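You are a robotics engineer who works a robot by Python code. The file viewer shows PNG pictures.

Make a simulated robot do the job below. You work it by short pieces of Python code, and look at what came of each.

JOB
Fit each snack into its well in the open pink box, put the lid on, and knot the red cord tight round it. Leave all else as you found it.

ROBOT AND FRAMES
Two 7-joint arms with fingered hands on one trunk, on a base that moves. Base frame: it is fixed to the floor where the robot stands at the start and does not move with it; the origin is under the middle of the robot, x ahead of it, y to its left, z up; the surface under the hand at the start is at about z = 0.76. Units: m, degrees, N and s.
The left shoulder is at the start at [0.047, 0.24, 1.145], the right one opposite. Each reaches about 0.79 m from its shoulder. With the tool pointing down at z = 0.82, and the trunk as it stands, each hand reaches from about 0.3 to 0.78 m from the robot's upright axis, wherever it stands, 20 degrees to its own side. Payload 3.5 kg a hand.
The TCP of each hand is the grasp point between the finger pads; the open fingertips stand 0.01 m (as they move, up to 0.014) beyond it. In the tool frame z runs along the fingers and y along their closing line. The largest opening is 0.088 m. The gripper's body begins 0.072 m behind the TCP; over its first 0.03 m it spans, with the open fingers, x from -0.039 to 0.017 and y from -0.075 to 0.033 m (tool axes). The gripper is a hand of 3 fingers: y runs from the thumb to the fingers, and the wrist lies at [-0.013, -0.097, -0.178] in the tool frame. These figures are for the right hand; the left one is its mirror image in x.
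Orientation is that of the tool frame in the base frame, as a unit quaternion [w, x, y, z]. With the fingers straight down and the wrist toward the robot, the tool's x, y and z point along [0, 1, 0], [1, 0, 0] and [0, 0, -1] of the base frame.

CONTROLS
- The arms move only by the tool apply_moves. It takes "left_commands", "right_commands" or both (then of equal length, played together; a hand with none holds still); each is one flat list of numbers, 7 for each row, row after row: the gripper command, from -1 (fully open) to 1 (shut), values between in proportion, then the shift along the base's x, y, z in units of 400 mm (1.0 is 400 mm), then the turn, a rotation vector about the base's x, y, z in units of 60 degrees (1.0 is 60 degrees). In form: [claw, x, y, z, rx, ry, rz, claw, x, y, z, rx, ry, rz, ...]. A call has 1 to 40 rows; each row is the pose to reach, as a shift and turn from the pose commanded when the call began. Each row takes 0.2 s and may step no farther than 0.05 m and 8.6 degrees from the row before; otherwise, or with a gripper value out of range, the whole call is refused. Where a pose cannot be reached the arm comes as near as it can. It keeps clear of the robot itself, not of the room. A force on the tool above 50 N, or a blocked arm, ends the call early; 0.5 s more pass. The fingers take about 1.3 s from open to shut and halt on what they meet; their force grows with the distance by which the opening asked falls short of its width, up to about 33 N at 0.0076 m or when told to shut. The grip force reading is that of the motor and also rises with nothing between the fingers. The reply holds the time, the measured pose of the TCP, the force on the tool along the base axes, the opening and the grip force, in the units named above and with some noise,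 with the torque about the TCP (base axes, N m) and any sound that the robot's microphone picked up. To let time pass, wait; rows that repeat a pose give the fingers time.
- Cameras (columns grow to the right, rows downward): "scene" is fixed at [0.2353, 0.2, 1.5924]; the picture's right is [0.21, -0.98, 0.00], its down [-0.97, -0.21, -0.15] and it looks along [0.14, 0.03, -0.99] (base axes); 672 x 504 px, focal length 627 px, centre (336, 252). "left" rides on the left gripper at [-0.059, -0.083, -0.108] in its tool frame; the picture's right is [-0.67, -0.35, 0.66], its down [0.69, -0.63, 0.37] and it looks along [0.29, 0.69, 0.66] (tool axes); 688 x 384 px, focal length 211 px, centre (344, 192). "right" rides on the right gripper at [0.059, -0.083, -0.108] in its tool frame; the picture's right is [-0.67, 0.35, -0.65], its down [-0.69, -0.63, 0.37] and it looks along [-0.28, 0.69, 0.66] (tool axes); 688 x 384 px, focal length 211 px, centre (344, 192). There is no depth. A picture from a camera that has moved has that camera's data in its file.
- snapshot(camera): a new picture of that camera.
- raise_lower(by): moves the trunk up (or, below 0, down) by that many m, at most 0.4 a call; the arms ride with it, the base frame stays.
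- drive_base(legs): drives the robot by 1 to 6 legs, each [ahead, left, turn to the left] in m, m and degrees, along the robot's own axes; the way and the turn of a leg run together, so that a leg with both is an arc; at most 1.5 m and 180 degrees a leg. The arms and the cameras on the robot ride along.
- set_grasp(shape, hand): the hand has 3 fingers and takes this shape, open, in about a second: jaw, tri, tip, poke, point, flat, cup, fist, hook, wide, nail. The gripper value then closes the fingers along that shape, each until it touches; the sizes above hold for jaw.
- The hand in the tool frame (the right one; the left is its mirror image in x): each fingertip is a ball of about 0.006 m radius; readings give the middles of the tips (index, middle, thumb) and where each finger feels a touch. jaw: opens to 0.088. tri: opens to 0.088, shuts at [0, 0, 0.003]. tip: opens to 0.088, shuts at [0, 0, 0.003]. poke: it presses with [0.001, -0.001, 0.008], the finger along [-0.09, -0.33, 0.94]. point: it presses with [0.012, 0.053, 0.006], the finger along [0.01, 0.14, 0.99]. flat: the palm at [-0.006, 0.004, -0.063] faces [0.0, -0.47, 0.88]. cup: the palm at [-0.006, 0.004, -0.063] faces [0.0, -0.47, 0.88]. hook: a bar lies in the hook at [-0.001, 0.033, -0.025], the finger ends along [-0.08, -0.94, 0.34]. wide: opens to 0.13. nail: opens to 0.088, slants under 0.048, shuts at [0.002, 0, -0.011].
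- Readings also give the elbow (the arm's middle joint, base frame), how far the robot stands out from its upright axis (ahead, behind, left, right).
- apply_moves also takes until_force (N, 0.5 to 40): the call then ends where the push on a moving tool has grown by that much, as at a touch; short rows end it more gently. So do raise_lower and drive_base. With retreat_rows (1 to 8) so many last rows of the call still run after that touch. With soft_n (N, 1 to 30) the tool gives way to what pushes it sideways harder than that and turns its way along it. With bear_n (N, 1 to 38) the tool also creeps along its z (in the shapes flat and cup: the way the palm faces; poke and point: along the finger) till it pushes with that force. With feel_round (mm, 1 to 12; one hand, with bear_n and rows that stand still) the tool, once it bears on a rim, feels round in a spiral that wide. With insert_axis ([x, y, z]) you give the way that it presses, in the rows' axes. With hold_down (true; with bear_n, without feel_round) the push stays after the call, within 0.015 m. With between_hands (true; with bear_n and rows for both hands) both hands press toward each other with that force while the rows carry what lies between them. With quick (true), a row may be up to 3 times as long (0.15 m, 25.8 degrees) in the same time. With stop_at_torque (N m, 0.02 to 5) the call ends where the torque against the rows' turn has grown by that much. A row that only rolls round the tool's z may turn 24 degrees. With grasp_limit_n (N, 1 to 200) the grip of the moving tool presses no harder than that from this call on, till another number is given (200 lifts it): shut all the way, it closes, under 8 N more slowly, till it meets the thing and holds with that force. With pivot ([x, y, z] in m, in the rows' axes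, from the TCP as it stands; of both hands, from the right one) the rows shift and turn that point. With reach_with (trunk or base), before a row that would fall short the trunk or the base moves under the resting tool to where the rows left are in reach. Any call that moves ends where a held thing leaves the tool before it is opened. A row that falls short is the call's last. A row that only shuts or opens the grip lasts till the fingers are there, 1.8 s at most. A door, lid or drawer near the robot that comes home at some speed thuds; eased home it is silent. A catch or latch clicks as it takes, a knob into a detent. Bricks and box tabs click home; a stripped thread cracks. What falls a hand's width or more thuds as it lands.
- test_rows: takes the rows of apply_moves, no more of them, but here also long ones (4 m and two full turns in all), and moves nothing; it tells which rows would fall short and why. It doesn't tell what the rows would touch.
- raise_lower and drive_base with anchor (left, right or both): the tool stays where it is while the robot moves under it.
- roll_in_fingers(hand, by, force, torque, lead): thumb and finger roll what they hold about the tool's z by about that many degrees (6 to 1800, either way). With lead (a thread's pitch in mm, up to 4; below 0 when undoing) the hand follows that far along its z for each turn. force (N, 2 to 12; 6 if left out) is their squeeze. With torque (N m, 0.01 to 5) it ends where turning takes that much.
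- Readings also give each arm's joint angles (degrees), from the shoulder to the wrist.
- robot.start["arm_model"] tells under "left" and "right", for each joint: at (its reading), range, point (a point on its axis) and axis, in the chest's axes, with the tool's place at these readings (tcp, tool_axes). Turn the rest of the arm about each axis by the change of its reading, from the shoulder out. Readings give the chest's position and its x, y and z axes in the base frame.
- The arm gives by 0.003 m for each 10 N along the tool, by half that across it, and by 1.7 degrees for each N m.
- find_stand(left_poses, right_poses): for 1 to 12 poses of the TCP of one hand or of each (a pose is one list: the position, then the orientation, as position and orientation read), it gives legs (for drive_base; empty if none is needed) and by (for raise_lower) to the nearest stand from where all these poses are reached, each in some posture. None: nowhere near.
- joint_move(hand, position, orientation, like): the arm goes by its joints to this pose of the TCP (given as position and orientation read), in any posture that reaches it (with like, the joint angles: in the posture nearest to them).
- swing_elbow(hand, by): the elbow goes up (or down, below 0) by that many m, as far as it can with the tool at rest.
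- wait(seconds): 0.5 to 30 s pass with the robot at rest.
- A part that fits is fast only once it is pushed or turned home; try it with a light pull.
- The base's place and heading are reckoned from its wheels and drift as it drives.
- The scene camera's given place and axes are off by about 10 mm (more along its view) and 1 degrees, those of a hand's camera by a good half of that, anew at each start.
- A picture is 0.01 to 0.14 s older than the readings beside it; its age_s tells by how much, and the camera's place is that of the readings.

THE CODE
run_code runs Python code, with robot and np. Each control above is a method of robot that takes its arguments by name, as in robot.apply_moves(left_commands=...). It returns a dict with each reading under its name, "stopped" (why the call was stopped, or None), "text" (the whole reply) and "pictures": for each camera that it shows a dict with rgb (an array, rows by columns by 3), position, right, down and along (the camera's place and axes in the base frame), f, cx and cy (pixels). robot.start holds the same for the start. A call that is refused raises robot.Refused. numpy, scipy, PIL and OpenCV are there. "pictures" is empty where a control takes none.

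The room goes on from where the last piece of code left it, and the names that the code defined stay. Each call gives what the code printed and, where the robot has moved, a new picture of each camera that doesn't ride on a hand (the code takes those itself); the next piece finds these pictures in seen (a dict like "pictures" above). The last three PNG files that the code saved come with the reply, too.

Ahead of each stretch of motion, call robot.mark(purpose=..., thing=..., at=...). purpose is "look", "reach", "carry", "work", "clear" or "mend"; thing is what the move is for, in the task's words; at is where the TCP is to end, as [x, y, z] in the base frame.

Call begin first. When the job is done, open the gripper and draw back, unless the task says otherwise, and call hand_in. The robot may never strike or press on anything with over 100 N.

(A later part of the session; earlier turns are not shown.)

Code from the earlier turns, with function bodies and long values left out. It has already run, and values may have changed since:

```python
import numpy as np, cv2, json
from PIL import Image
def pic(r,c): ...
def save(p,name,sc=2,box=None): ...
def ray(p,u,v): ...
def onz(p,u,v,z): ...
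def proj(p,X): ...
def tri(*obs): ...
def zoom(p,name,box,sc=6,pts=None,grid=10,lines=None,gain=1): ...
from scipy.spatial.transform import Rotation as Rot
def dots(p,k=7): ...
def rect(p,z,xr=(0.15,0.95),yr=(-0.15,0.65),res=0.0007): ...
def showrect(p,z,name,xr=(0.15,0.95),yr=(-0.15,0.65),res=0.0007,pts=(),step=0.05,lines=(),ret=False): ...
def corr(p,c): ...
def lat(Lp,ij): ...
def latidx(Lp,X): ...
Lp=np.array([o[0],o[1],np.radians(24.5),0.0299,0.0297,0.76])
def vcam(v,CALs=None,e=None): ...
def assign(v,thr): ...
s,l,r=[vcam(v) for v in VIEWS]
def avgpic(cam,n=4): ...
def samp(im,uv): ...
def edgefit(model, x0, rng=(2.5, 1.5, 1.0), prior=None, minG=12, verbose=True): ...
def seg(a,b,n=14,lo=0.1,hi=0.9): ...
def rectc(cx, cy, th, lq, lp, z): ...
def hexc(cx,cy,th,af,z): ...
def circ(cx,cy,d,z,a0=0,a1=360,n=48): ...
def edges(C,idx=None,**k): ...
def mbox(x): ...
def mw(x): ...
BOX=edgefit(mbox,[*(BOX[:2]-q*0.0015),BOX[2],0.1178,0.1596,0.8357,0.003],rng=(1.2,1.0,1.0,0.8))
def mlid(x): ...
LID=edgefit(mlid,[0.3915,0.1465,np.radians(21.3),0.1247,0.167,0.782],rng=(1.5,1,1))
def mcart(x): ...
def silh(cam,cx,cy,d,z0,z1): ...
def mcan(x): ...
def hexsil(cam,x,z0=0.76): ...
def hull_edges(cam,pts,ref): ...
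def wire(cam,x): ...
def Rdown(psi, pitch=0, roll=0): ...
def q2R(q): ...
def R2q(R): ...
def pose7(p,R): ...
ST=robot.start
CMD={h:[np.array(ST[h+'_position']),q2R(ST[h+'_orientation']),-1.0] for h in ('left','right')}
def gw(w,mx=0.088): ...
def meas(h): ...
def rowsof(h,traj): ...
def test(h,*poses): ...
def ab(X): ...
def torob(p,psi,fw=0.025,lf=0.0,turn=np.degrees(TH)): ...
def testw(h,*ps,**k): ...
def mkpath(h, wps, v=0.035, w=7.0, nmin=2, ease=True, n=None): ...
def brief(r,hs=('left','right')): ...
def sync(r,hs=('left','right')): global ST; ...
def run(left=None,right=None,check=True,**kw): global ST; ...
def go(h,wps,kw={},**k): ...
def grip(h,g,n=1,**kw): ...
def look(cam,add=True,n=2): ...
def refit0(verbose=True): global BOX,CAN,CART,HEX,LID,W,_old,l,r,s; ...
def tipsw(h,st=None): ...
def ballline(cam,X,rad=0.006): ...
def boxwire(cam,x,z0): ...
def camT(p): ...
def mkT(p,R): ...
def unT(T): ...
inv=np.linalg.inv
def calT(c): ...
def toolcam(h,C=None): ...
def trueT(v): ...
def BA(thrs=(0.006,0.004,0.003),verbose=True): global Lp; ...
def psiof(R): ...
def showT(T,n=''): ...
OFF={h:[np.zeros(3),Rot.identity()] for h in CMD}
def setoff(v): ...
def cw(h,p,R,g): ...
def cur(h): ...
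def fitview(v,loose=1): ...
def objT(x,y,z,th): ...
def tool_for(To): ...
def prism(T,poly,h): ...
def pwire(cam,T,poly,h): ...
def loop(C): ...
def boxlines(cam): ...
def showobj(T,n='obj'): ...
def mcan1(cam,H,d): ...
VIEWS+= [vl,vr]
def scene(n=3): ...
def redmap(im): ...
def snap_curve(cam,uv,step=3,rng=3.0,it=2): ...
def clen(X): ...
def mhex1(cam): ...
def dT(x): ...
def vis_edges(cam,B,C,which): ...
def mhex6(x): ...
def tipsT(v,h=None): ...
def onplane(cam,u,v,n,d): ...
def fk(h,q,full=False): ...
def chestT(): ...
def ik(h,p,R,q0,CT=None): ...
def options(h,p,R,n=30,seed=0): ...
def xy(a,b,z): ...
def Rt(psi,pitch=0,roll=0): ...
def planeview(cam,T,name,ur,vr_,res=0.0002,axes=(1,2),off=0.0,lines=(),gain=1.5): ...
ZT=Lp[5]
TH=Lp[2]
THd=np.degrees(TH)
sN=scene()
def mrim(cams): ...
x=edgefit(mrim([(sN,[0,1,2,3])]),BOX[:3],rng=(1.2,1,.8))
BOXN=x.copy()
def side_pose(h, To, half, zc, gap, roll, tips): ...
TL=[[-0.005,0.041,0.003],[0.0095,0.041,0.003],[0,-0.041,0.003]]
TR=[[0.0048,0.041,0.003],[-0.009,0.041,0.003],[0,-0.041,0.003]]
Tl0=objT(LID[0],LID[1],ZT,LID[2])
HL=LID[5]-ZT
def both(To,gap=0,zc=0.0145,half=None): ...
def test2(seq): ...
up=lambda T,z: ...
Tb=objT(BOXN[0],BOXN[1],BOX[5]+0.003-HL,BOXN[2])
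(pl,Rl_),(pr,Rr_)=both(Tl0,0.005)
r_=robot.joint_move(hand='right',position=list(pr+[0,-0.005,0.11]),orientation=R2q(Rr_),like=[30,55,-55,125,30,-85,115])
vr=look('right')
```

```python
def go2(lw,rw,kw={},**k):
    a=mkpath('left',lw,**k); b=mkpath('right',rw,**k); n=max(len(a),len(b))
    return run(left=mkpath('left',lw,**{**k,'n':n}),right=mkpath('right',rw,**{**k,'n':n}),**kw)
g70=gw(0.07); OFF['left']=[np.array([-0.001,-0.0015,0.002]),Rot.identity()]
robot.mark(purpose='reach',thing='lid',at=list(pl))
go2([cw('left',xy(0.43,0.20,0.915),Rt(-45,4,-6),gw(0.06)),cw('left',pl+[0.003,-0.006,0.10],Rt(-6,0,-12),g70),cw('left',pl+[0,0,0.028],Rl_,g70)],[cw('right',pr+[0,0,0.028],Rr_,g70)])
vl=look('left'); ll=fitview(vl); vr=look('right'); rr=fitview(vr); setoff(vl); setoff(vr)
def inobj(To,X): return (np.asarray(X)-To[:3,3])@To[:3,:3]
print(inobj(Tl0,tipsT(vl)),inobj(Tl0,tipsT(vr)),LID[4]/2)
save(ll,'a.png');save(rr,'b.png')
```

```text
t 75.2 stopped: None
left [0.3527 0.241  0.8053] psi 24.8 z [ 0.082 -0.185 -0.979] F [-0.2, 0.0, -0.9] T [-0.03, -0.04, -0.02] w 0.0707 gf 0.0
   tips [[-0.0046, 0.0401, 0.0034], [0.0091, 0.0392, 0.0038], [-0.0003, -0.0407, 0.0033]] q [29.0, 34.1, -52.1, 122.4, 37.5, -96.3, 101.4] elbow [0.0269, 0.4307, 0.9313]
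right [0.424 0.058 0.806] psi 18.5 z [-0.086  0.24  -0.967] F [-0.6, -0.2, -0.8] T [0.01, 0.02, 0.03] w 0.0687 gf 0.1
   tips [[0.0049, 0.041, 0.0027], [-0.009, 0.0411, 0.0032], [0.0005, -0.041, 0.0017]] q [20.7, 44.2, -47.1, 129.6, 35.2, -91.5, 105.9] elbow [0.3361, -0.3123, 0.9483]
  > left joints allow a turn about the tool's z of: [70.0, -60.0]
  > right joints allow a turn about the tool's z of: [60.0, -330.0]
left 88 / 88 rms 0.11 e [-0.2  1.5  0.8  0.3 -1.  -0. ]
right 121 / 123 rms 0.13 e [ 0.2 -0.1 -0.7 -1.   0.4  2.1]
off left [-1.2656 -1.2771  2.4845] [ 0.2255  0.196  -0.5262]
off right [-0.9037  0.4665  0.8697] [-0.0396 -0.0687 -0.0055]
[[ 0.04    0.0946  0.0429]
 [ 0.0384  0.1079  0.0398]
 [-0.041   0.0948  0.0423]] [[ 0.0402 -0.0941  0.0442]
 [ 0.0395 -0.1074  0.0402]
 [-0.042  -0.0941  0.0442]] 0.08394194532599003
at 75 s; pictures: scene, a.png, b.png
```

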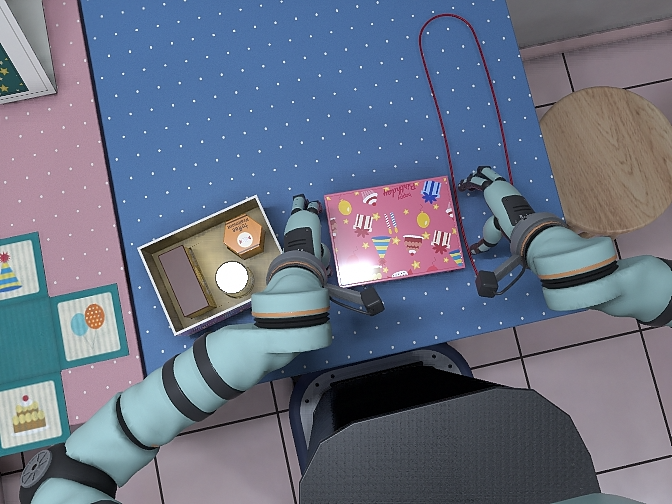

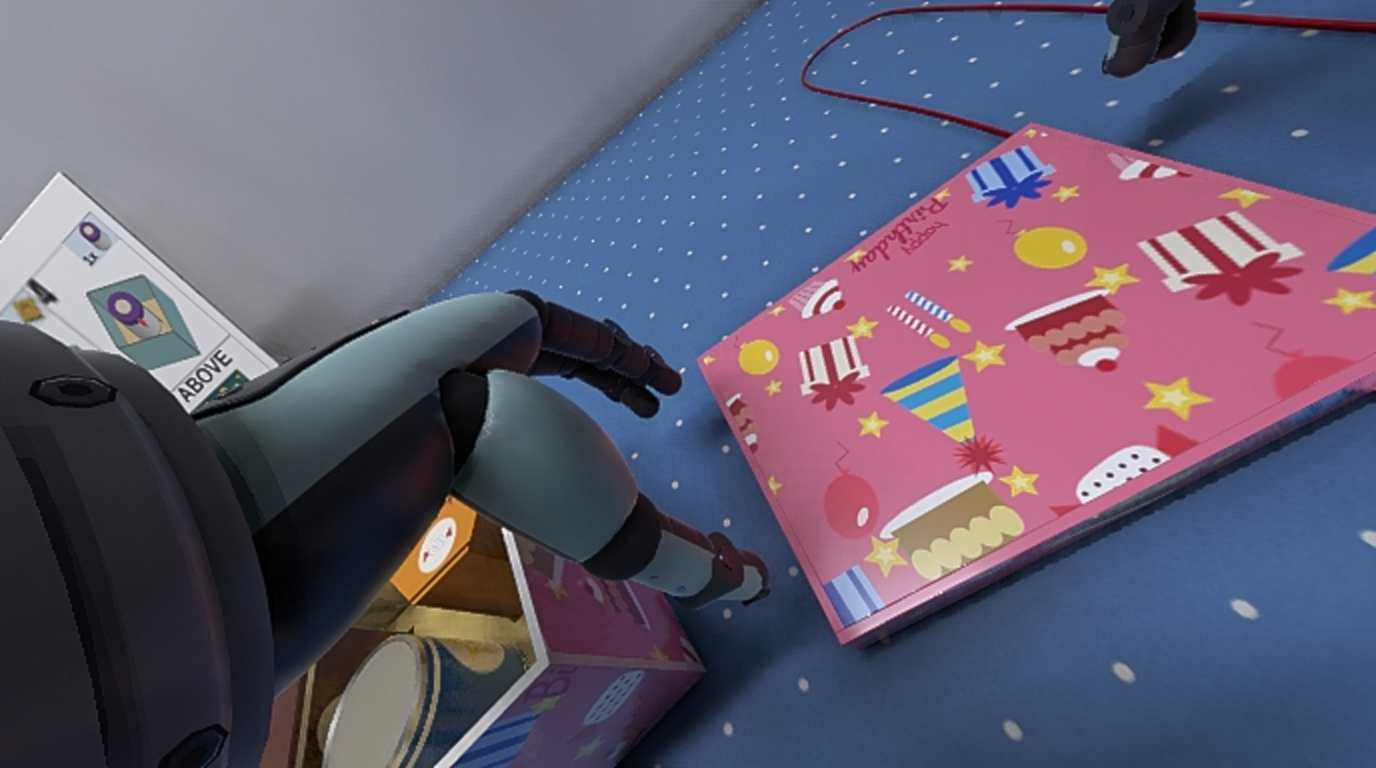

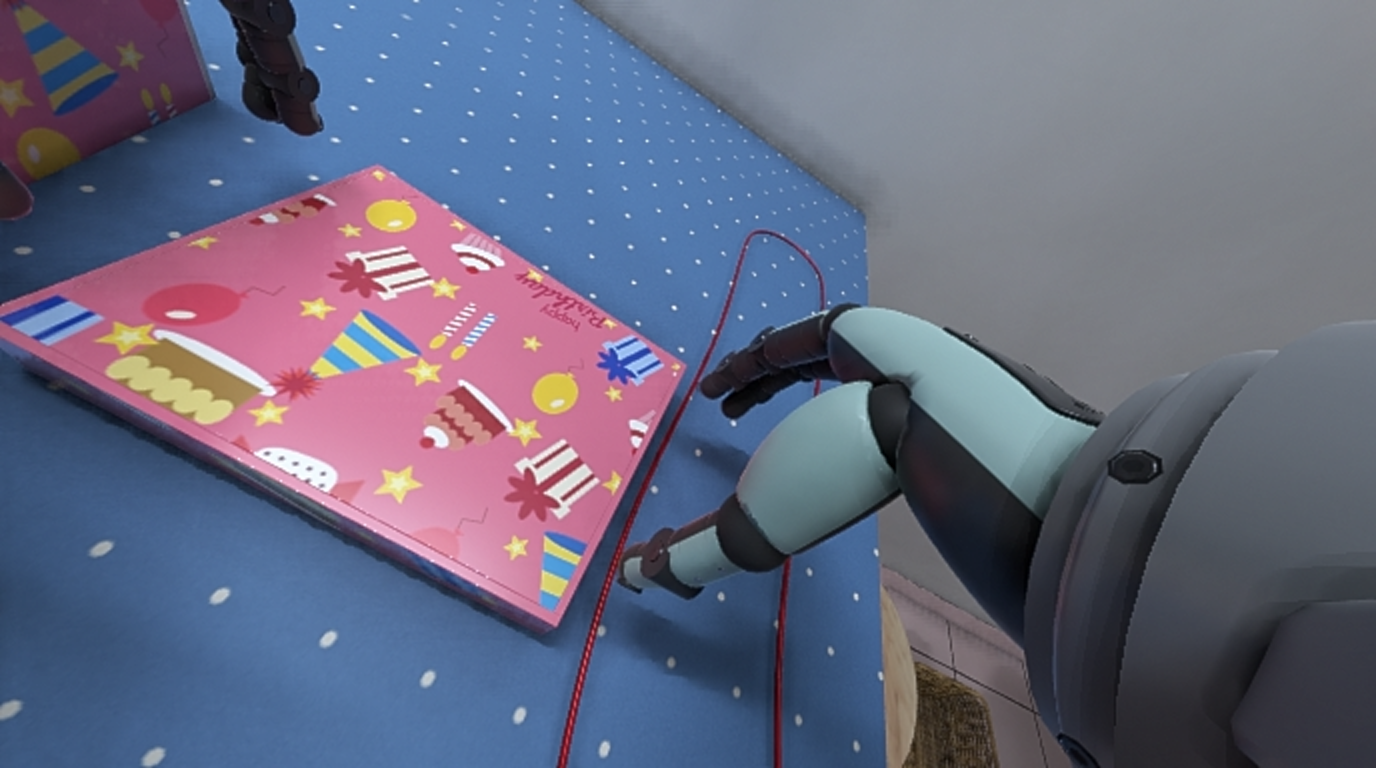

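```python
TL=ST['left_fingertips']; TR=ST['right_fingertips']
a=both(Tl0,0.004,zc=0.0145); b=both(Tl0,0.0,zc=0.014)
go2([cw('left',a[0][0]+[0,0,0.003],a[0][1],g70),cw('left',*b[0],g70)],[cw('right',a[1][0]+[0,0,0.003],a[1][1],g70),cw('right',*b[1],g70)],v=0.01)
def hold(h,n): return [tuple(CMD[h])]*n
r_=run(left=hold('left',6),right=hold('right',6),check=False,between_hands=True,bear_n=4)
vl=look('left',add=False); ll=fitview(vl); vr=look('right',add=False); rr=fitview(vr)
print(inobj(Tl0,tipsT(vl)),inobj(Tl0,tipsT(vr)),LID[4]/2)
zoom(ll,'a.png',(280,20,688,330),3,lines=boxwire(ll,LID,ZT));zoom(rr,'b.png',(0,20,408,330),3,lines=boxwire(rr,LID,ZT))
```

```text
t 77.2 stopped: None
left [0.3564 0.2364 0.7763] psi 25.2 z [ 0.092 -0.193 -0.977] F [0.3, -0.1, -0.5] T [-0.02, 0.02, 0.02] w 0.0707 gf 0.1
   tips [[-0.0046, 0.0401, 0.0034], [0.0091, 0.0392, 0.0038], [-0.0003, -0.0407, 0.0033]] q [27.8, 32.8, -54.3, 117.4, 31.5, -89.7, 100.2] elbow [0.0253, 0.4218, 0.9265]
right [0.4244 0.0626 0.7748] psi 18.4 z [-0.085  0.247 -0.965] F [0.0, 0.2, 0.9] T [0.01, 0.01, 0.07] w 0.0687 gf 0.1
   tips [[0.0049, 0.041, 0.0027], [-0.009, 0.0411, 0.0032], [0.0005, -0.041, 0.0017]] q [19.4, 42.9, -49.3, 124.1, 29.3, -84.3, 104.0] elbow [0.3265, -0.311, 0.9445]
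  > left joints allow a turn about the tool's z of: [250.0, -60.0]
  > right joints allow a turn about the tool's z of: [70.0, -330.0]
t 78.9 stopped: None
left [0.3575 0.2349 0.775 ] psi 25.2 z [ 0.091 -0.19  -0.978] F [-1.0, 4.2, -0.3] T [0.02, 0.03, 0.02] w 0.0693 gf 0.0
   tips [[-0.0045, 0.0402, 0.003], [0.0091, 0.0392, 0.0038], [0.0004, -0.0417, 0.0029]] q [27.8, 32.3, -54.4, 117.2, 31.3, -89.9, 100.3] elbow [0.0246, 0.417, 0.9237]
right [0.4245 0.0639 0.7751] psi 18.4 z [-0.085  0.247 -0.965] F [2.5, -4.3, -0.7] T [-0.04, 0.05, -0.07] w 0.0684 gf 0.0
   tips [[0.0049, 0.041, 0.0027], [-0.009, 0.0411, 0.0032], [-0.0011, -0.0409, 0.0022]] q [19.6, 42.2, -49.4, 123.9, 29.2, -84.9, 104.0] elbow [0.3269, -0.3085, 0.9405]
  > left_mean force: [-0.65, 1.83, 0.37]
  > left_touch: [[-0.0081, 0.0403, 0.0038], -, [-0.0042, -0.041, 0.0034]]
  > right_mean force: [0.62, -2.01, -0.1]
  > right_touch: [[0.0087, 0.0404, 0.0052], -, [0.0043, -0.0424, 0.0039]]
  > left joints allow a turn about the tool's z of: [250.0, -60.0]
  > right joints allow a turn about the tool's z of: [70.0, -330.0]
left 67 / 70 rms 0.11 e [ 0.5 -0.7 -0.4  0.7 -0.   1.8]
right 94 / 96 rms 0.12 e [ 0.6 -0.  -0.3 -2.   1.4 -0.9]
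[[ 0.0429  0.0875  0.0142]
 [ 0.0411  0.1006  0.0106]
 [-0.0392  0.0875  0.0129]] [[ 0.0429 -0.0877  0.013 ]
 [ 0.0423 -0.1009  0.0089]
 [-0.0392 -0.089   0.0121]] 0.08394194532599003
at 79 s; pictures: scene, a.png, b.png
```

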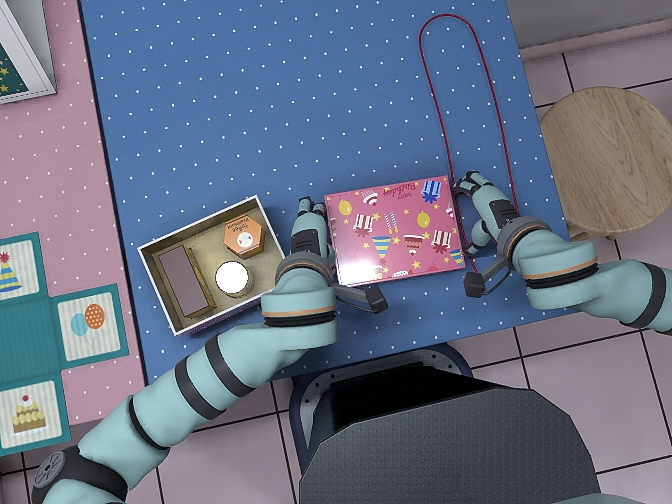

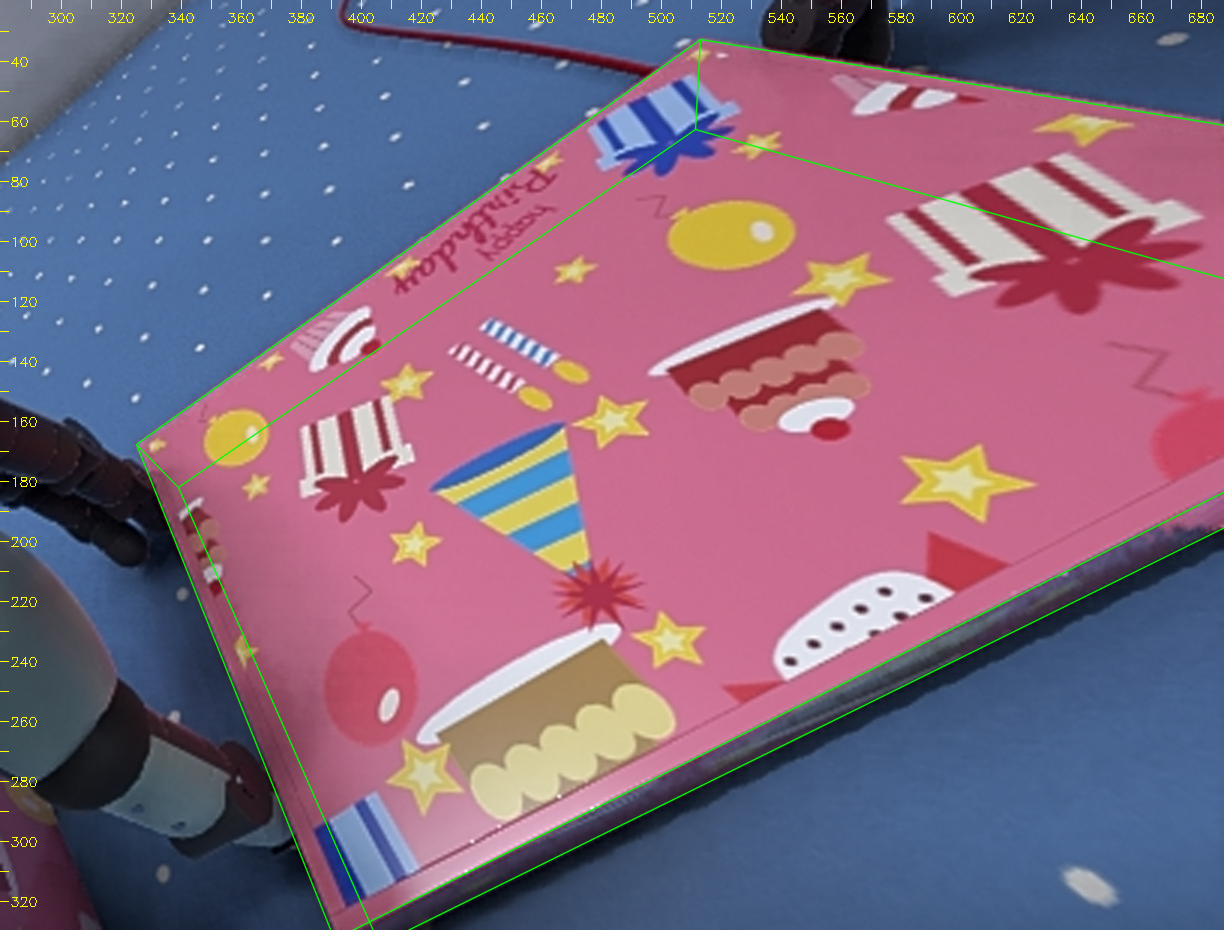

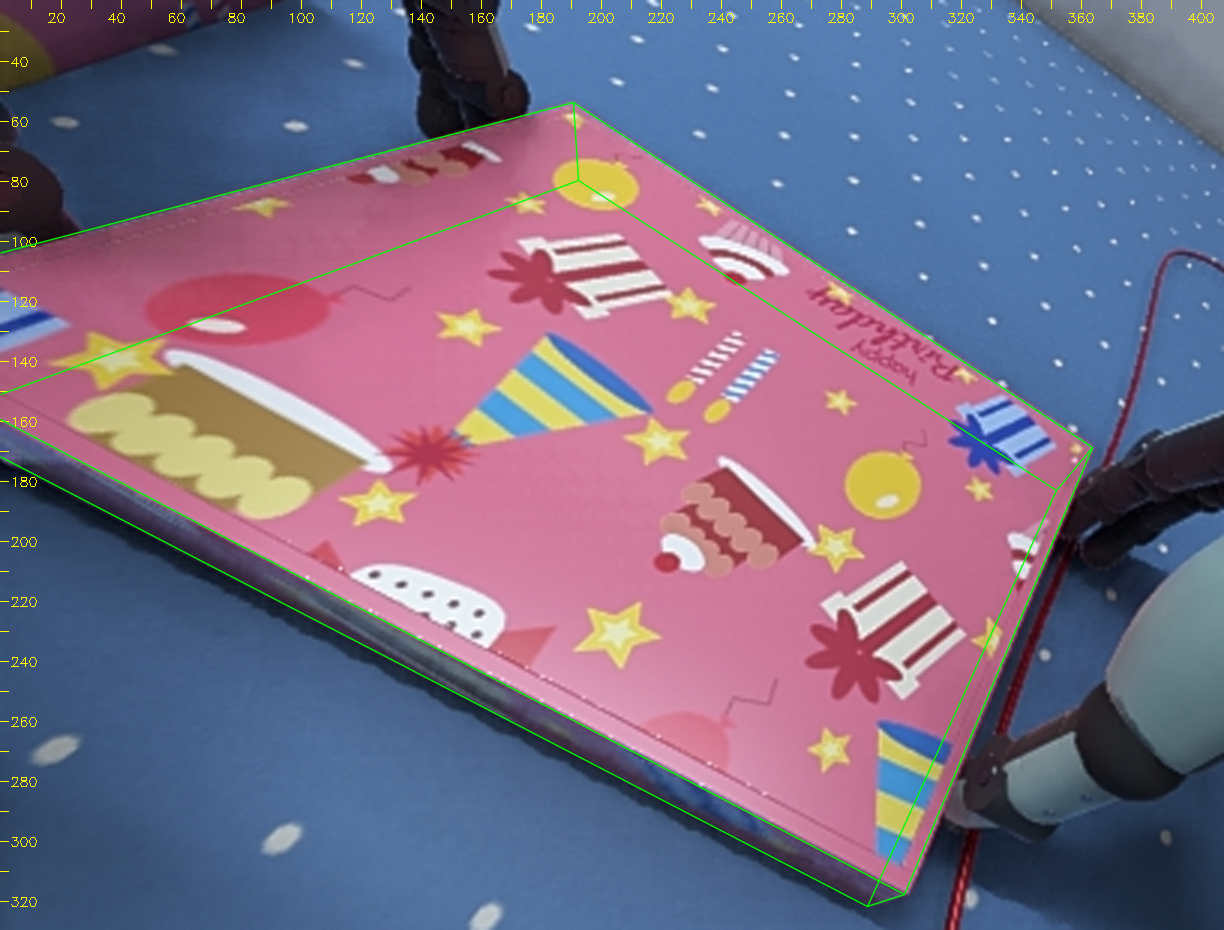

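```python
def carry(c0,wps,F=4.5,v=0.02,w=5.0,tail=1,**kw):
    # c0: present middle of the held thing (true frame); wps: (shift, rotvec) from now
    sv=CMD['right']; CMD['right']=[np.zeros(3),Rot.identity(),sv[2]]
    tr=mkpath('right',[(np.array(d,float),Rot.from_rotvec(rv),0) for d,rv in wps],v=v,w=w); CMD['right']=sv
    tr+=[tr[-1]]*tail
    rows={h:[float(x) for p,R,_ in tr for x in [CMD[h][2],*(p/0.4),*(R.as_rotvec()/np.radians(60))]] for h in CMD}
    piv=np.array(c0)-(np.array(ST['right_position'])+RD['right'])
    r_=robot.apply_moves(left_commands=rows['left'],right_commands=rows['right'],between_hands=True,bear_n=F,pivot=[float(x) for x in piv],**kw)
    sync(r_); brief(r_); return r_
RD={}
def setrd(*vs):
    for v in vs: RD[v['cam']]=trueT(v)[:3,3]-np.array(ST[v['cam']+'_position'])
setrd(vl,vr); print(RD)
c0=np.array([LID[0],LID[1],ZT]); tgt=np.array([BOXN[0],BOXN[1],BOX[5]+0.010]); dth=BOXN[2]-LID[2]; D=tgt-c0
robot.mark(purpose='carry',thing='lid',at=list(Tb[:3,3]))
INL={h:inv(trueT(v))@Tl0 for h,v in (('left',vl),('right',vr))}
carry(c0,[([0.001,-0.002,0.04],[0,0,0]),([0,0,0.092],[0,0,0]),([D[0]*.5,D[1]*.5,0.105],[0,0,dth*.5]),([D[0],D[1],D[2]+0.006],[0,0,dth]),(D,[0,0,dth])])
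vl=look('left',add=False); ll=fitview(vl); vr=look('right',add=False); rr=fitview(vr); sN=scene()
for h,v in (('left',vl),('right',vr)): showobj(trueT(v)@INL[h])
print(tgt,np.degrees(BOXN[2]))
lpoly=[c[:2] for c in rectc(0,0,0,LID[3],LID[4],0)]
Tl=trueT(vr)@INL['right']
zoom(ll,'a.png',(280,0,688,384),3,lines=pwire(ll,Tl,lpoly,HL)+boxwire(ll,BOX,ZT));zoom(rr,'b.png',(0,0,408,384),3,lines=pwire(rr,Tl,lpoly,HL)+boxwire(rr,BOX,ZT))
```

```text
{'left': array([ 0.0006, -0.0012,  0.0017]), 'right': array([-0.0003,  0.0013, -0.0001])}
t 83.2 stopped: None
left [0.2235 0.461  0.8616] psi 40.8 z [ 0.139 -0.155 -0.978] F [0.2, 0.7, 0.0] T [0.03, -0.03, 0.03] w 0.0705 gf 0.1
   tips [[-0.0045, 0.0402, 0.003], [0.0091, 0.0392, 0.0038], [0.0, -0.0414, 0.0027]] q [-5.9, 63.3, -7.2, 134.9, 52.9, -77.4, 86.4] elbow [-0.1655, 0.4832, 1.0279]
right [0.3633 0.258  0.8597] psi 33.9 z [-0.146  0.215 -0.966] F [-0.3, 0.1, -1.0] T [0.01, -0.03, -0.03] w 0.0709 gf 0.0
   tips [[0.0049, 0.041, 0.0027], [-0.009, 0.0411, 0.0032], [-0.0001, -0.0426, 0.003]] q [43.7, 13.6, -54.0, 109.4, 44.0, -103.9, 102.5] elbow [0.3619, -0.1146, 0.9389]
  > left joints allow a turn about the tool's z of: [40.0, -50.0]
  > right joints allow a turn about the tool's z of: [40.0, -300.0]
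left 116 / 119 rms 0.11 e [ 0.8 -0.2  0.4 -0.3  0.9  1.9]
right 121 / 122 rms 0.11 e [ 0.9 -0.  -0.7 -1.7  2.1  2.9]
obj [0.2763 0.3863 0.8462] yaw 37.19 up [ 0.0023 -0.0022  1.    ]
obj [0.3077 0.3299 0.8459] yaw 37.13 up [-0.0016 -0.0008  1.    ]
[0.2924 0.3573 0.8466] 37.15576665571252
at 83 s; pictures: scene, a.png, b.png
```

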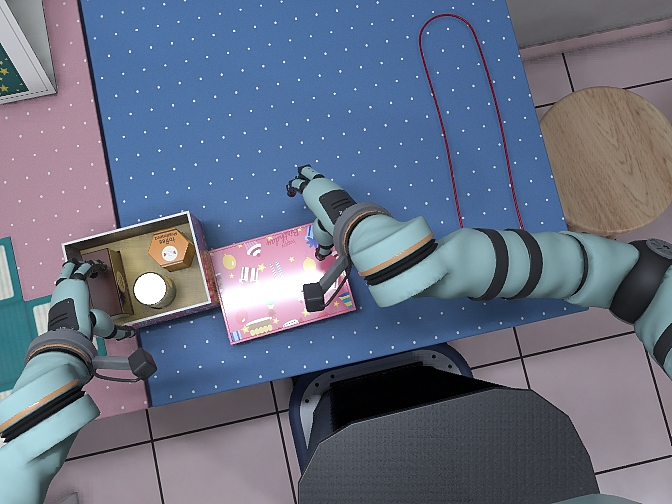

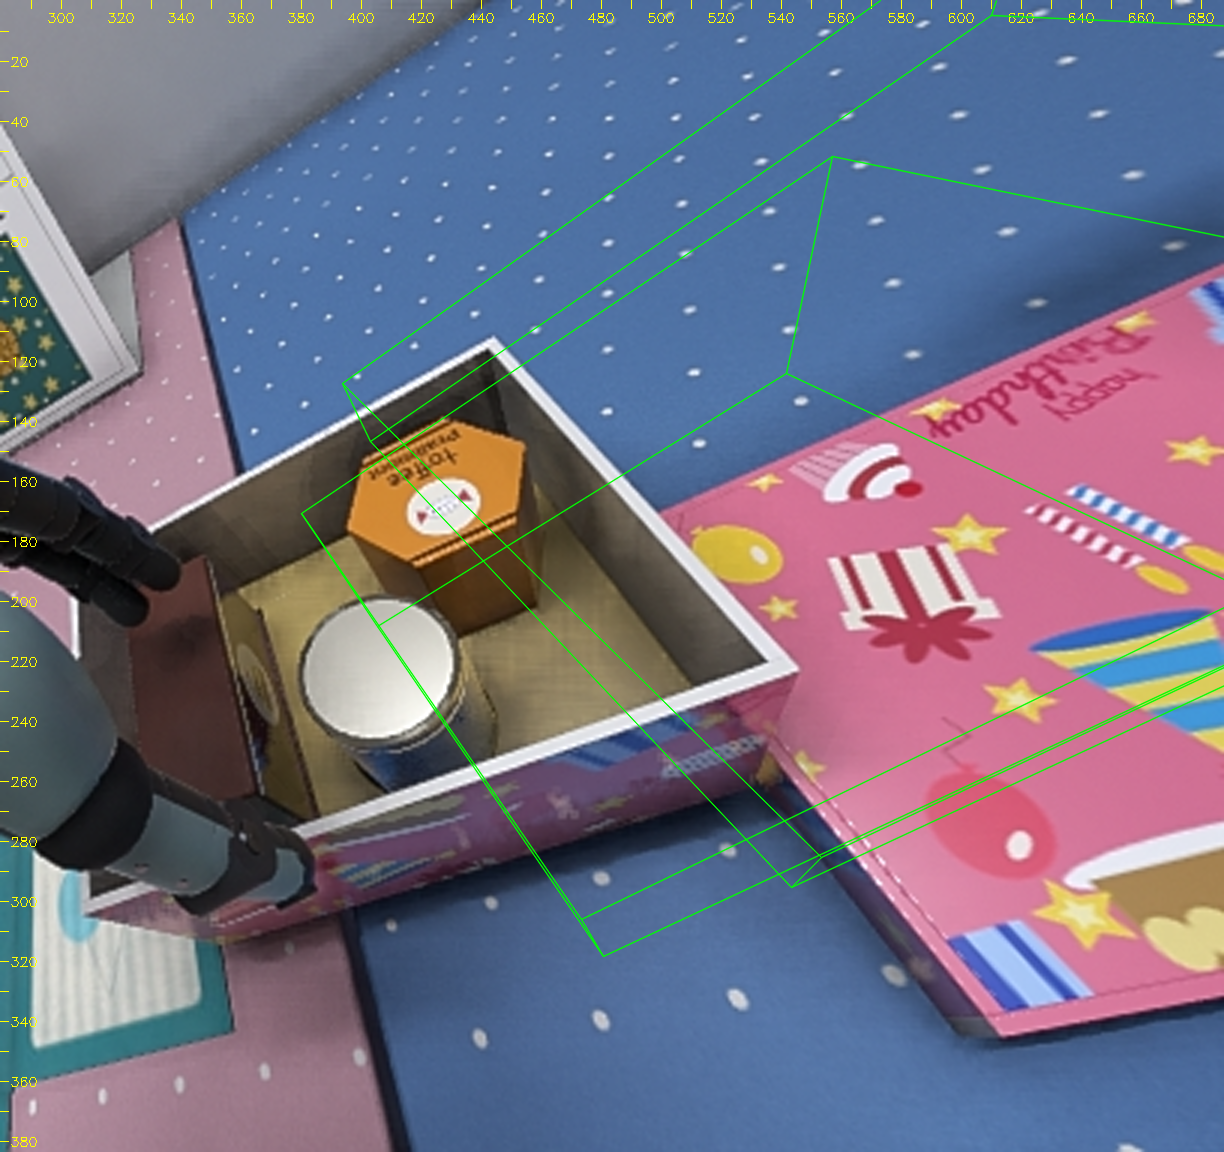

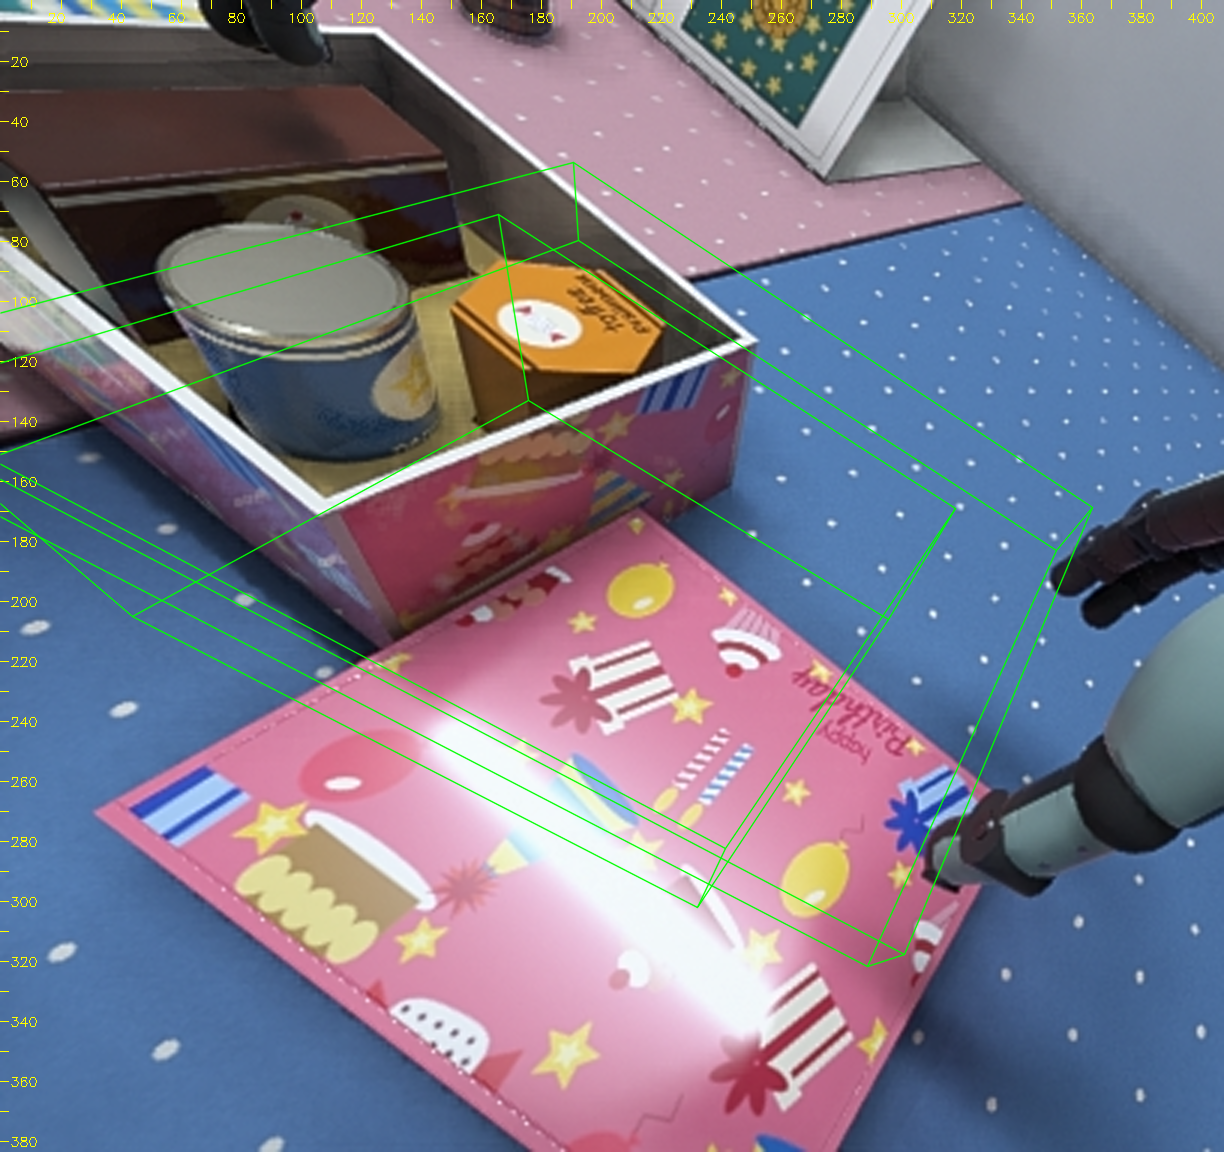

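```python
print(ST['text'])
zoom(sN,'a.png',(0,170,370,480),3)
save(ll,'b.png');save(rr,'c.png')
```

```text
t: 83.2
left_position: [0.2235, 0.461, 0.8616]
left_orientation: [0.096, 0.414, 0.904, -0.042]
left_force: [0.2, 0.7, 0.0]
left_torque: [0.03, -0.03, 0.03]
left_gripper_width: 0.0705
left_finger_force: 0.1
left_shape: jaw
left_fingertips: [[-0.0045, 0.0402, 0.003], [0.0091, 0.0392, 0.0038], [0.0, -0.0414, 0.0027]]
left_joint angles: [-5.9, 63.3, -7.2, 134.9, 52.9, -77.4, 86.4]
left_elbow: [-0.1655, 0.4832, 1.0279]
right_position: [0.3633, 0.258, 0.8597]
right_orientation: [-0.116, 0.466, 0.875, 0.061]
right_force: [-0.3, 0.1, -1.0]
right_torque: [0.01, -0.03, -0.03]
right_gripper_width: 0.0709
right_finger_force: 0.0
right_shape: jaw
right_fingertips: [[0.0049, 0.041, 0.0027], [-0.009, 0.0411, 0.0032], [-0.0001, -0.0426, 0.003]]
right_joint angles: [43.7, 13.6, -54.0, 109.4, 44.0, -103.9, 102.5]
right_elbow: [0.3619, -0.1146, 0.9389]
left joints allow a turn about the tool's z of: [40.0, -50.0]
right joints allow a turn about the tool's z of: [40.0, -300.0]
trunk travel left (down, up): [-0.248, 0.207]
robot x, y, heading: [0.021, 0.0117, 25.5]
stands out: [0.479, 0.251, 0.587, 0.324]
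chest position: [0.0277, 0.0133, 1.1705]
chest axes: [[0.8959, 0.4286, -0.1171], [-0.4317, 0.902, -0.0012], [0.1051, 0.0516, 0.9931]]
at 83 s; pictures: a.png, b.png, c.png
```

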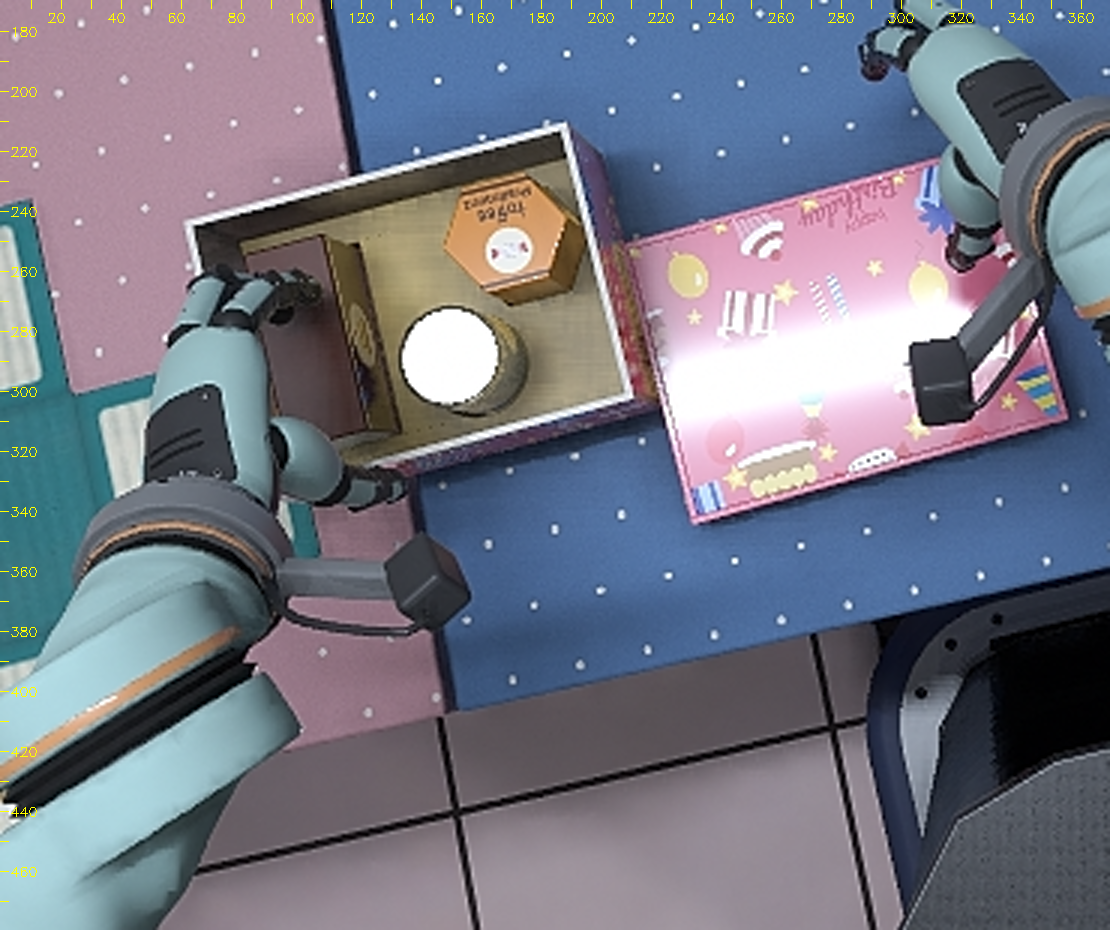

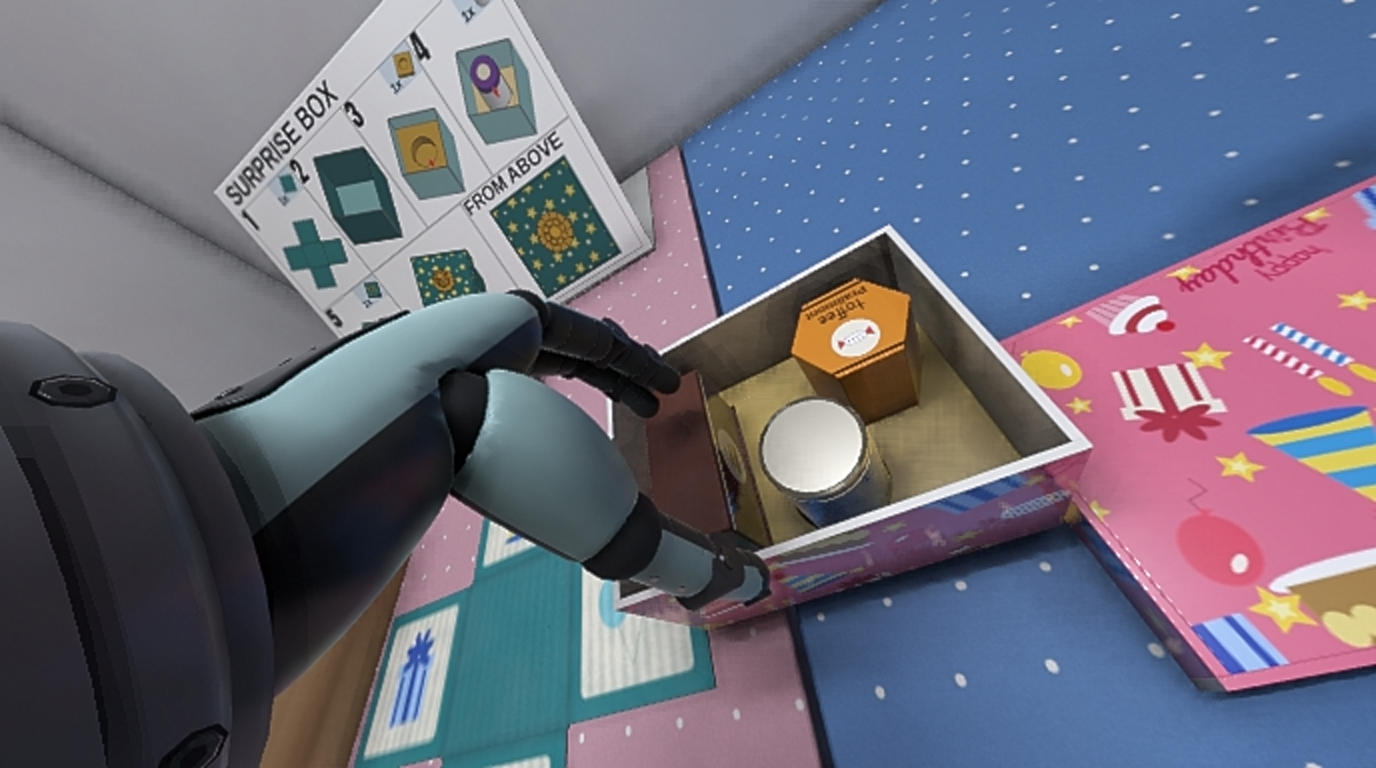

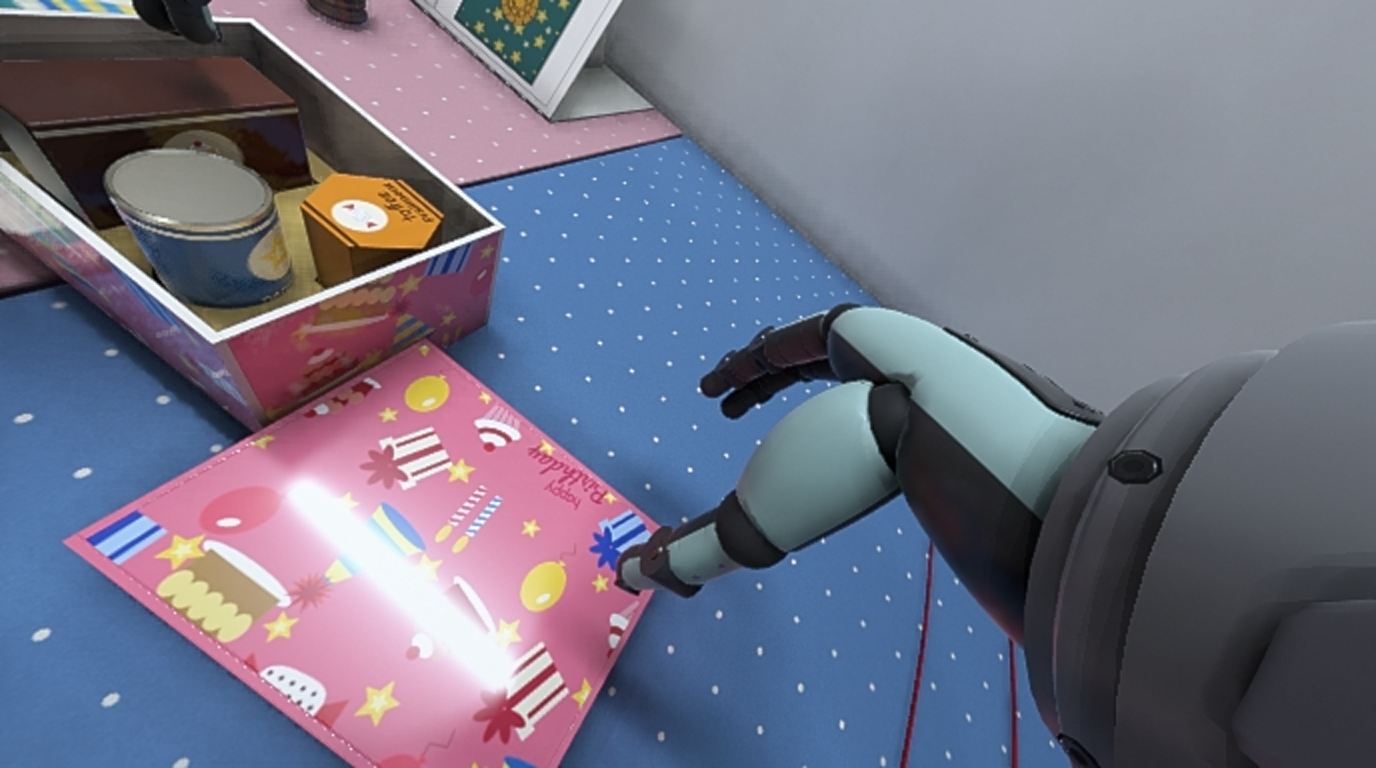

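```python
VIEWS+=[vl,vr]
c=[onz(sN,*u,BOX[5]) for u in ((61.5,244),(189,210.5),(211,302.5))]; m=(c[0]+c[2])/2; th=np.arctan2(*(c[0]-c[1])[1::-1])-np.pi/2
BOXN=edgefit(mrim([(sN,[0,1]),(ll,[0,1,2]),(rr,[0,1,2])]),[m[0],m[1],th],rng=(2,1.2,1,.8)); print('box',ab(BOXN[:2]),np.degrees(BOXN[2])-THd)
c=[onz(sN,*u,LID[5]) for u in ((210.5,250.5),(230.5,343.5),(355.5,309))]; m=(c[0]+c[2])/2; th=np.arctan2(*(c[0]-c[1])[1::-1])
def mtop(cams,z,dims):
    return lambda x:[(c,e) for c,idx in cams for e in edges(rectc(x[0],x[1],x[2],dims[0],dims[1],z),idx)]
LIDN=edgefit(mtop([(sN,[0,2,3]),(ll,[0]),(rr,[0,2,3])],LID[5],LID[3:5]),[m[0],m[1],th],rng=(2,1.2,1)); print('lid',ab(LIDN[:2]),np.degrees(LIDN[2])-THd)
print('net before',[ab(onz(s,*u,ZT+.002)) for u in ((38,232),(49,294),(117,284),(129,354))])
print('net now',[ab(onz(sN,*u,ZT+.002)) for u in ((10.5,236.5),(23.5,301))],[ab(onz(ll,*u,ZT+.002)) for u in ((358.5,343),(284,362.5),(238,292))])
lv=vcam(VIEWS[9]); print('jar',ab(onz(lv,318,336,ZT)),VIEWS[9]['cam'])
def rectT(cam,z,ar,br,res=0.0005,gain=1.2,lines=(),pts=(),step=0.05):
    A,B=np.meshgrid(np.arange(ar[1],ar[0],-res),np.arange(br[1],br[0],-res),indexing='ij')
    X=np.stack([A*np.cos(TH)-B*np.sin(TH),A*np.sin(TH)+B*np.cos(TH),np.full(A.shape,z)],-1); uv=proj(cam,X).astype(np.float32); uv[(X-cam['position'])@cam['along']<0.01]=-10
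    im=cv2.remap(np.asarray(cam['rgb']).astype(np.uint8),uv[...,0],uv[...,1],cv2.INTER_CUBIC); im=np.clip(255*(im/255.)**(1/gain),0,255).astype(np.uint8).copy()
    f=lambda a,b:(int(round((br[1]-b)/res)),int(round((ar[1]-a)/res)))
    for a in np.arange(np.ceil(ar[0]/step)*step,ar[1],step): q=f(a,br[1]);cv2.line(im,q,(10,q[1]),(255,255,0),1);cv2.putText(im,'%.2f'%a,(12,q[1]+4),0,.42,(255,255,0),1)
    for b in np.arange(np.ceil(br[0]/step)*step,br[1],step): q=f(ar[1],b);cv2.line(im,q,(q[0],10),(255,255,0),1);cv2.putText(im,'%.2f'%b,(q[0]-16,22),0,.42,(255,255,0),1)
    for L_ in lines: cv2.polylines(im,[np.array([f(*q) for q in ab(np.array(L_))],np.int32)],False,(0,255,0),1,cv2.LINE_AA)
    for q in pts: cv2.circle(im,f(*ab(np.array(q))),4,(0,255,255),1)
    return im
def sv(name,*ims): Image.fromarray(np.hstack(ims)).save(name)
sv('a.png',rectT(lv,ZT,(0.22,0.75),(0.25,0.72),0.0007),rectT(ll,ZT,(0.22,0.75),(0.25,0.72),0.0007))
sv('b.png',rectT(sN,ZT,(0.22,0.75),(-0.3,0.6),0.0007))
```

```text
n 200 med 0.1 rms 0.19
box [0.4247 0.3003] 2.803548862955079
n 90 med 0.08 rms 0.18
lid [0.3838 0.1322] 3.266068098332866
net before [array([0.5184, 0.4384]), array([0.4329, 0.437 ]), array([0.4268, 0.3471]), array([0.3327, 0.3474])]
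net now [array([0.5201, 0.4751]), array([0.4309, 0.4712])] [array([0.3382, 0.3748]), array([0.3331, 0.465 ]), array([0.4245, 0.5628])]
jar [0.6091 0.5418] left
at 83 s; pictures: a.png, b.png
```

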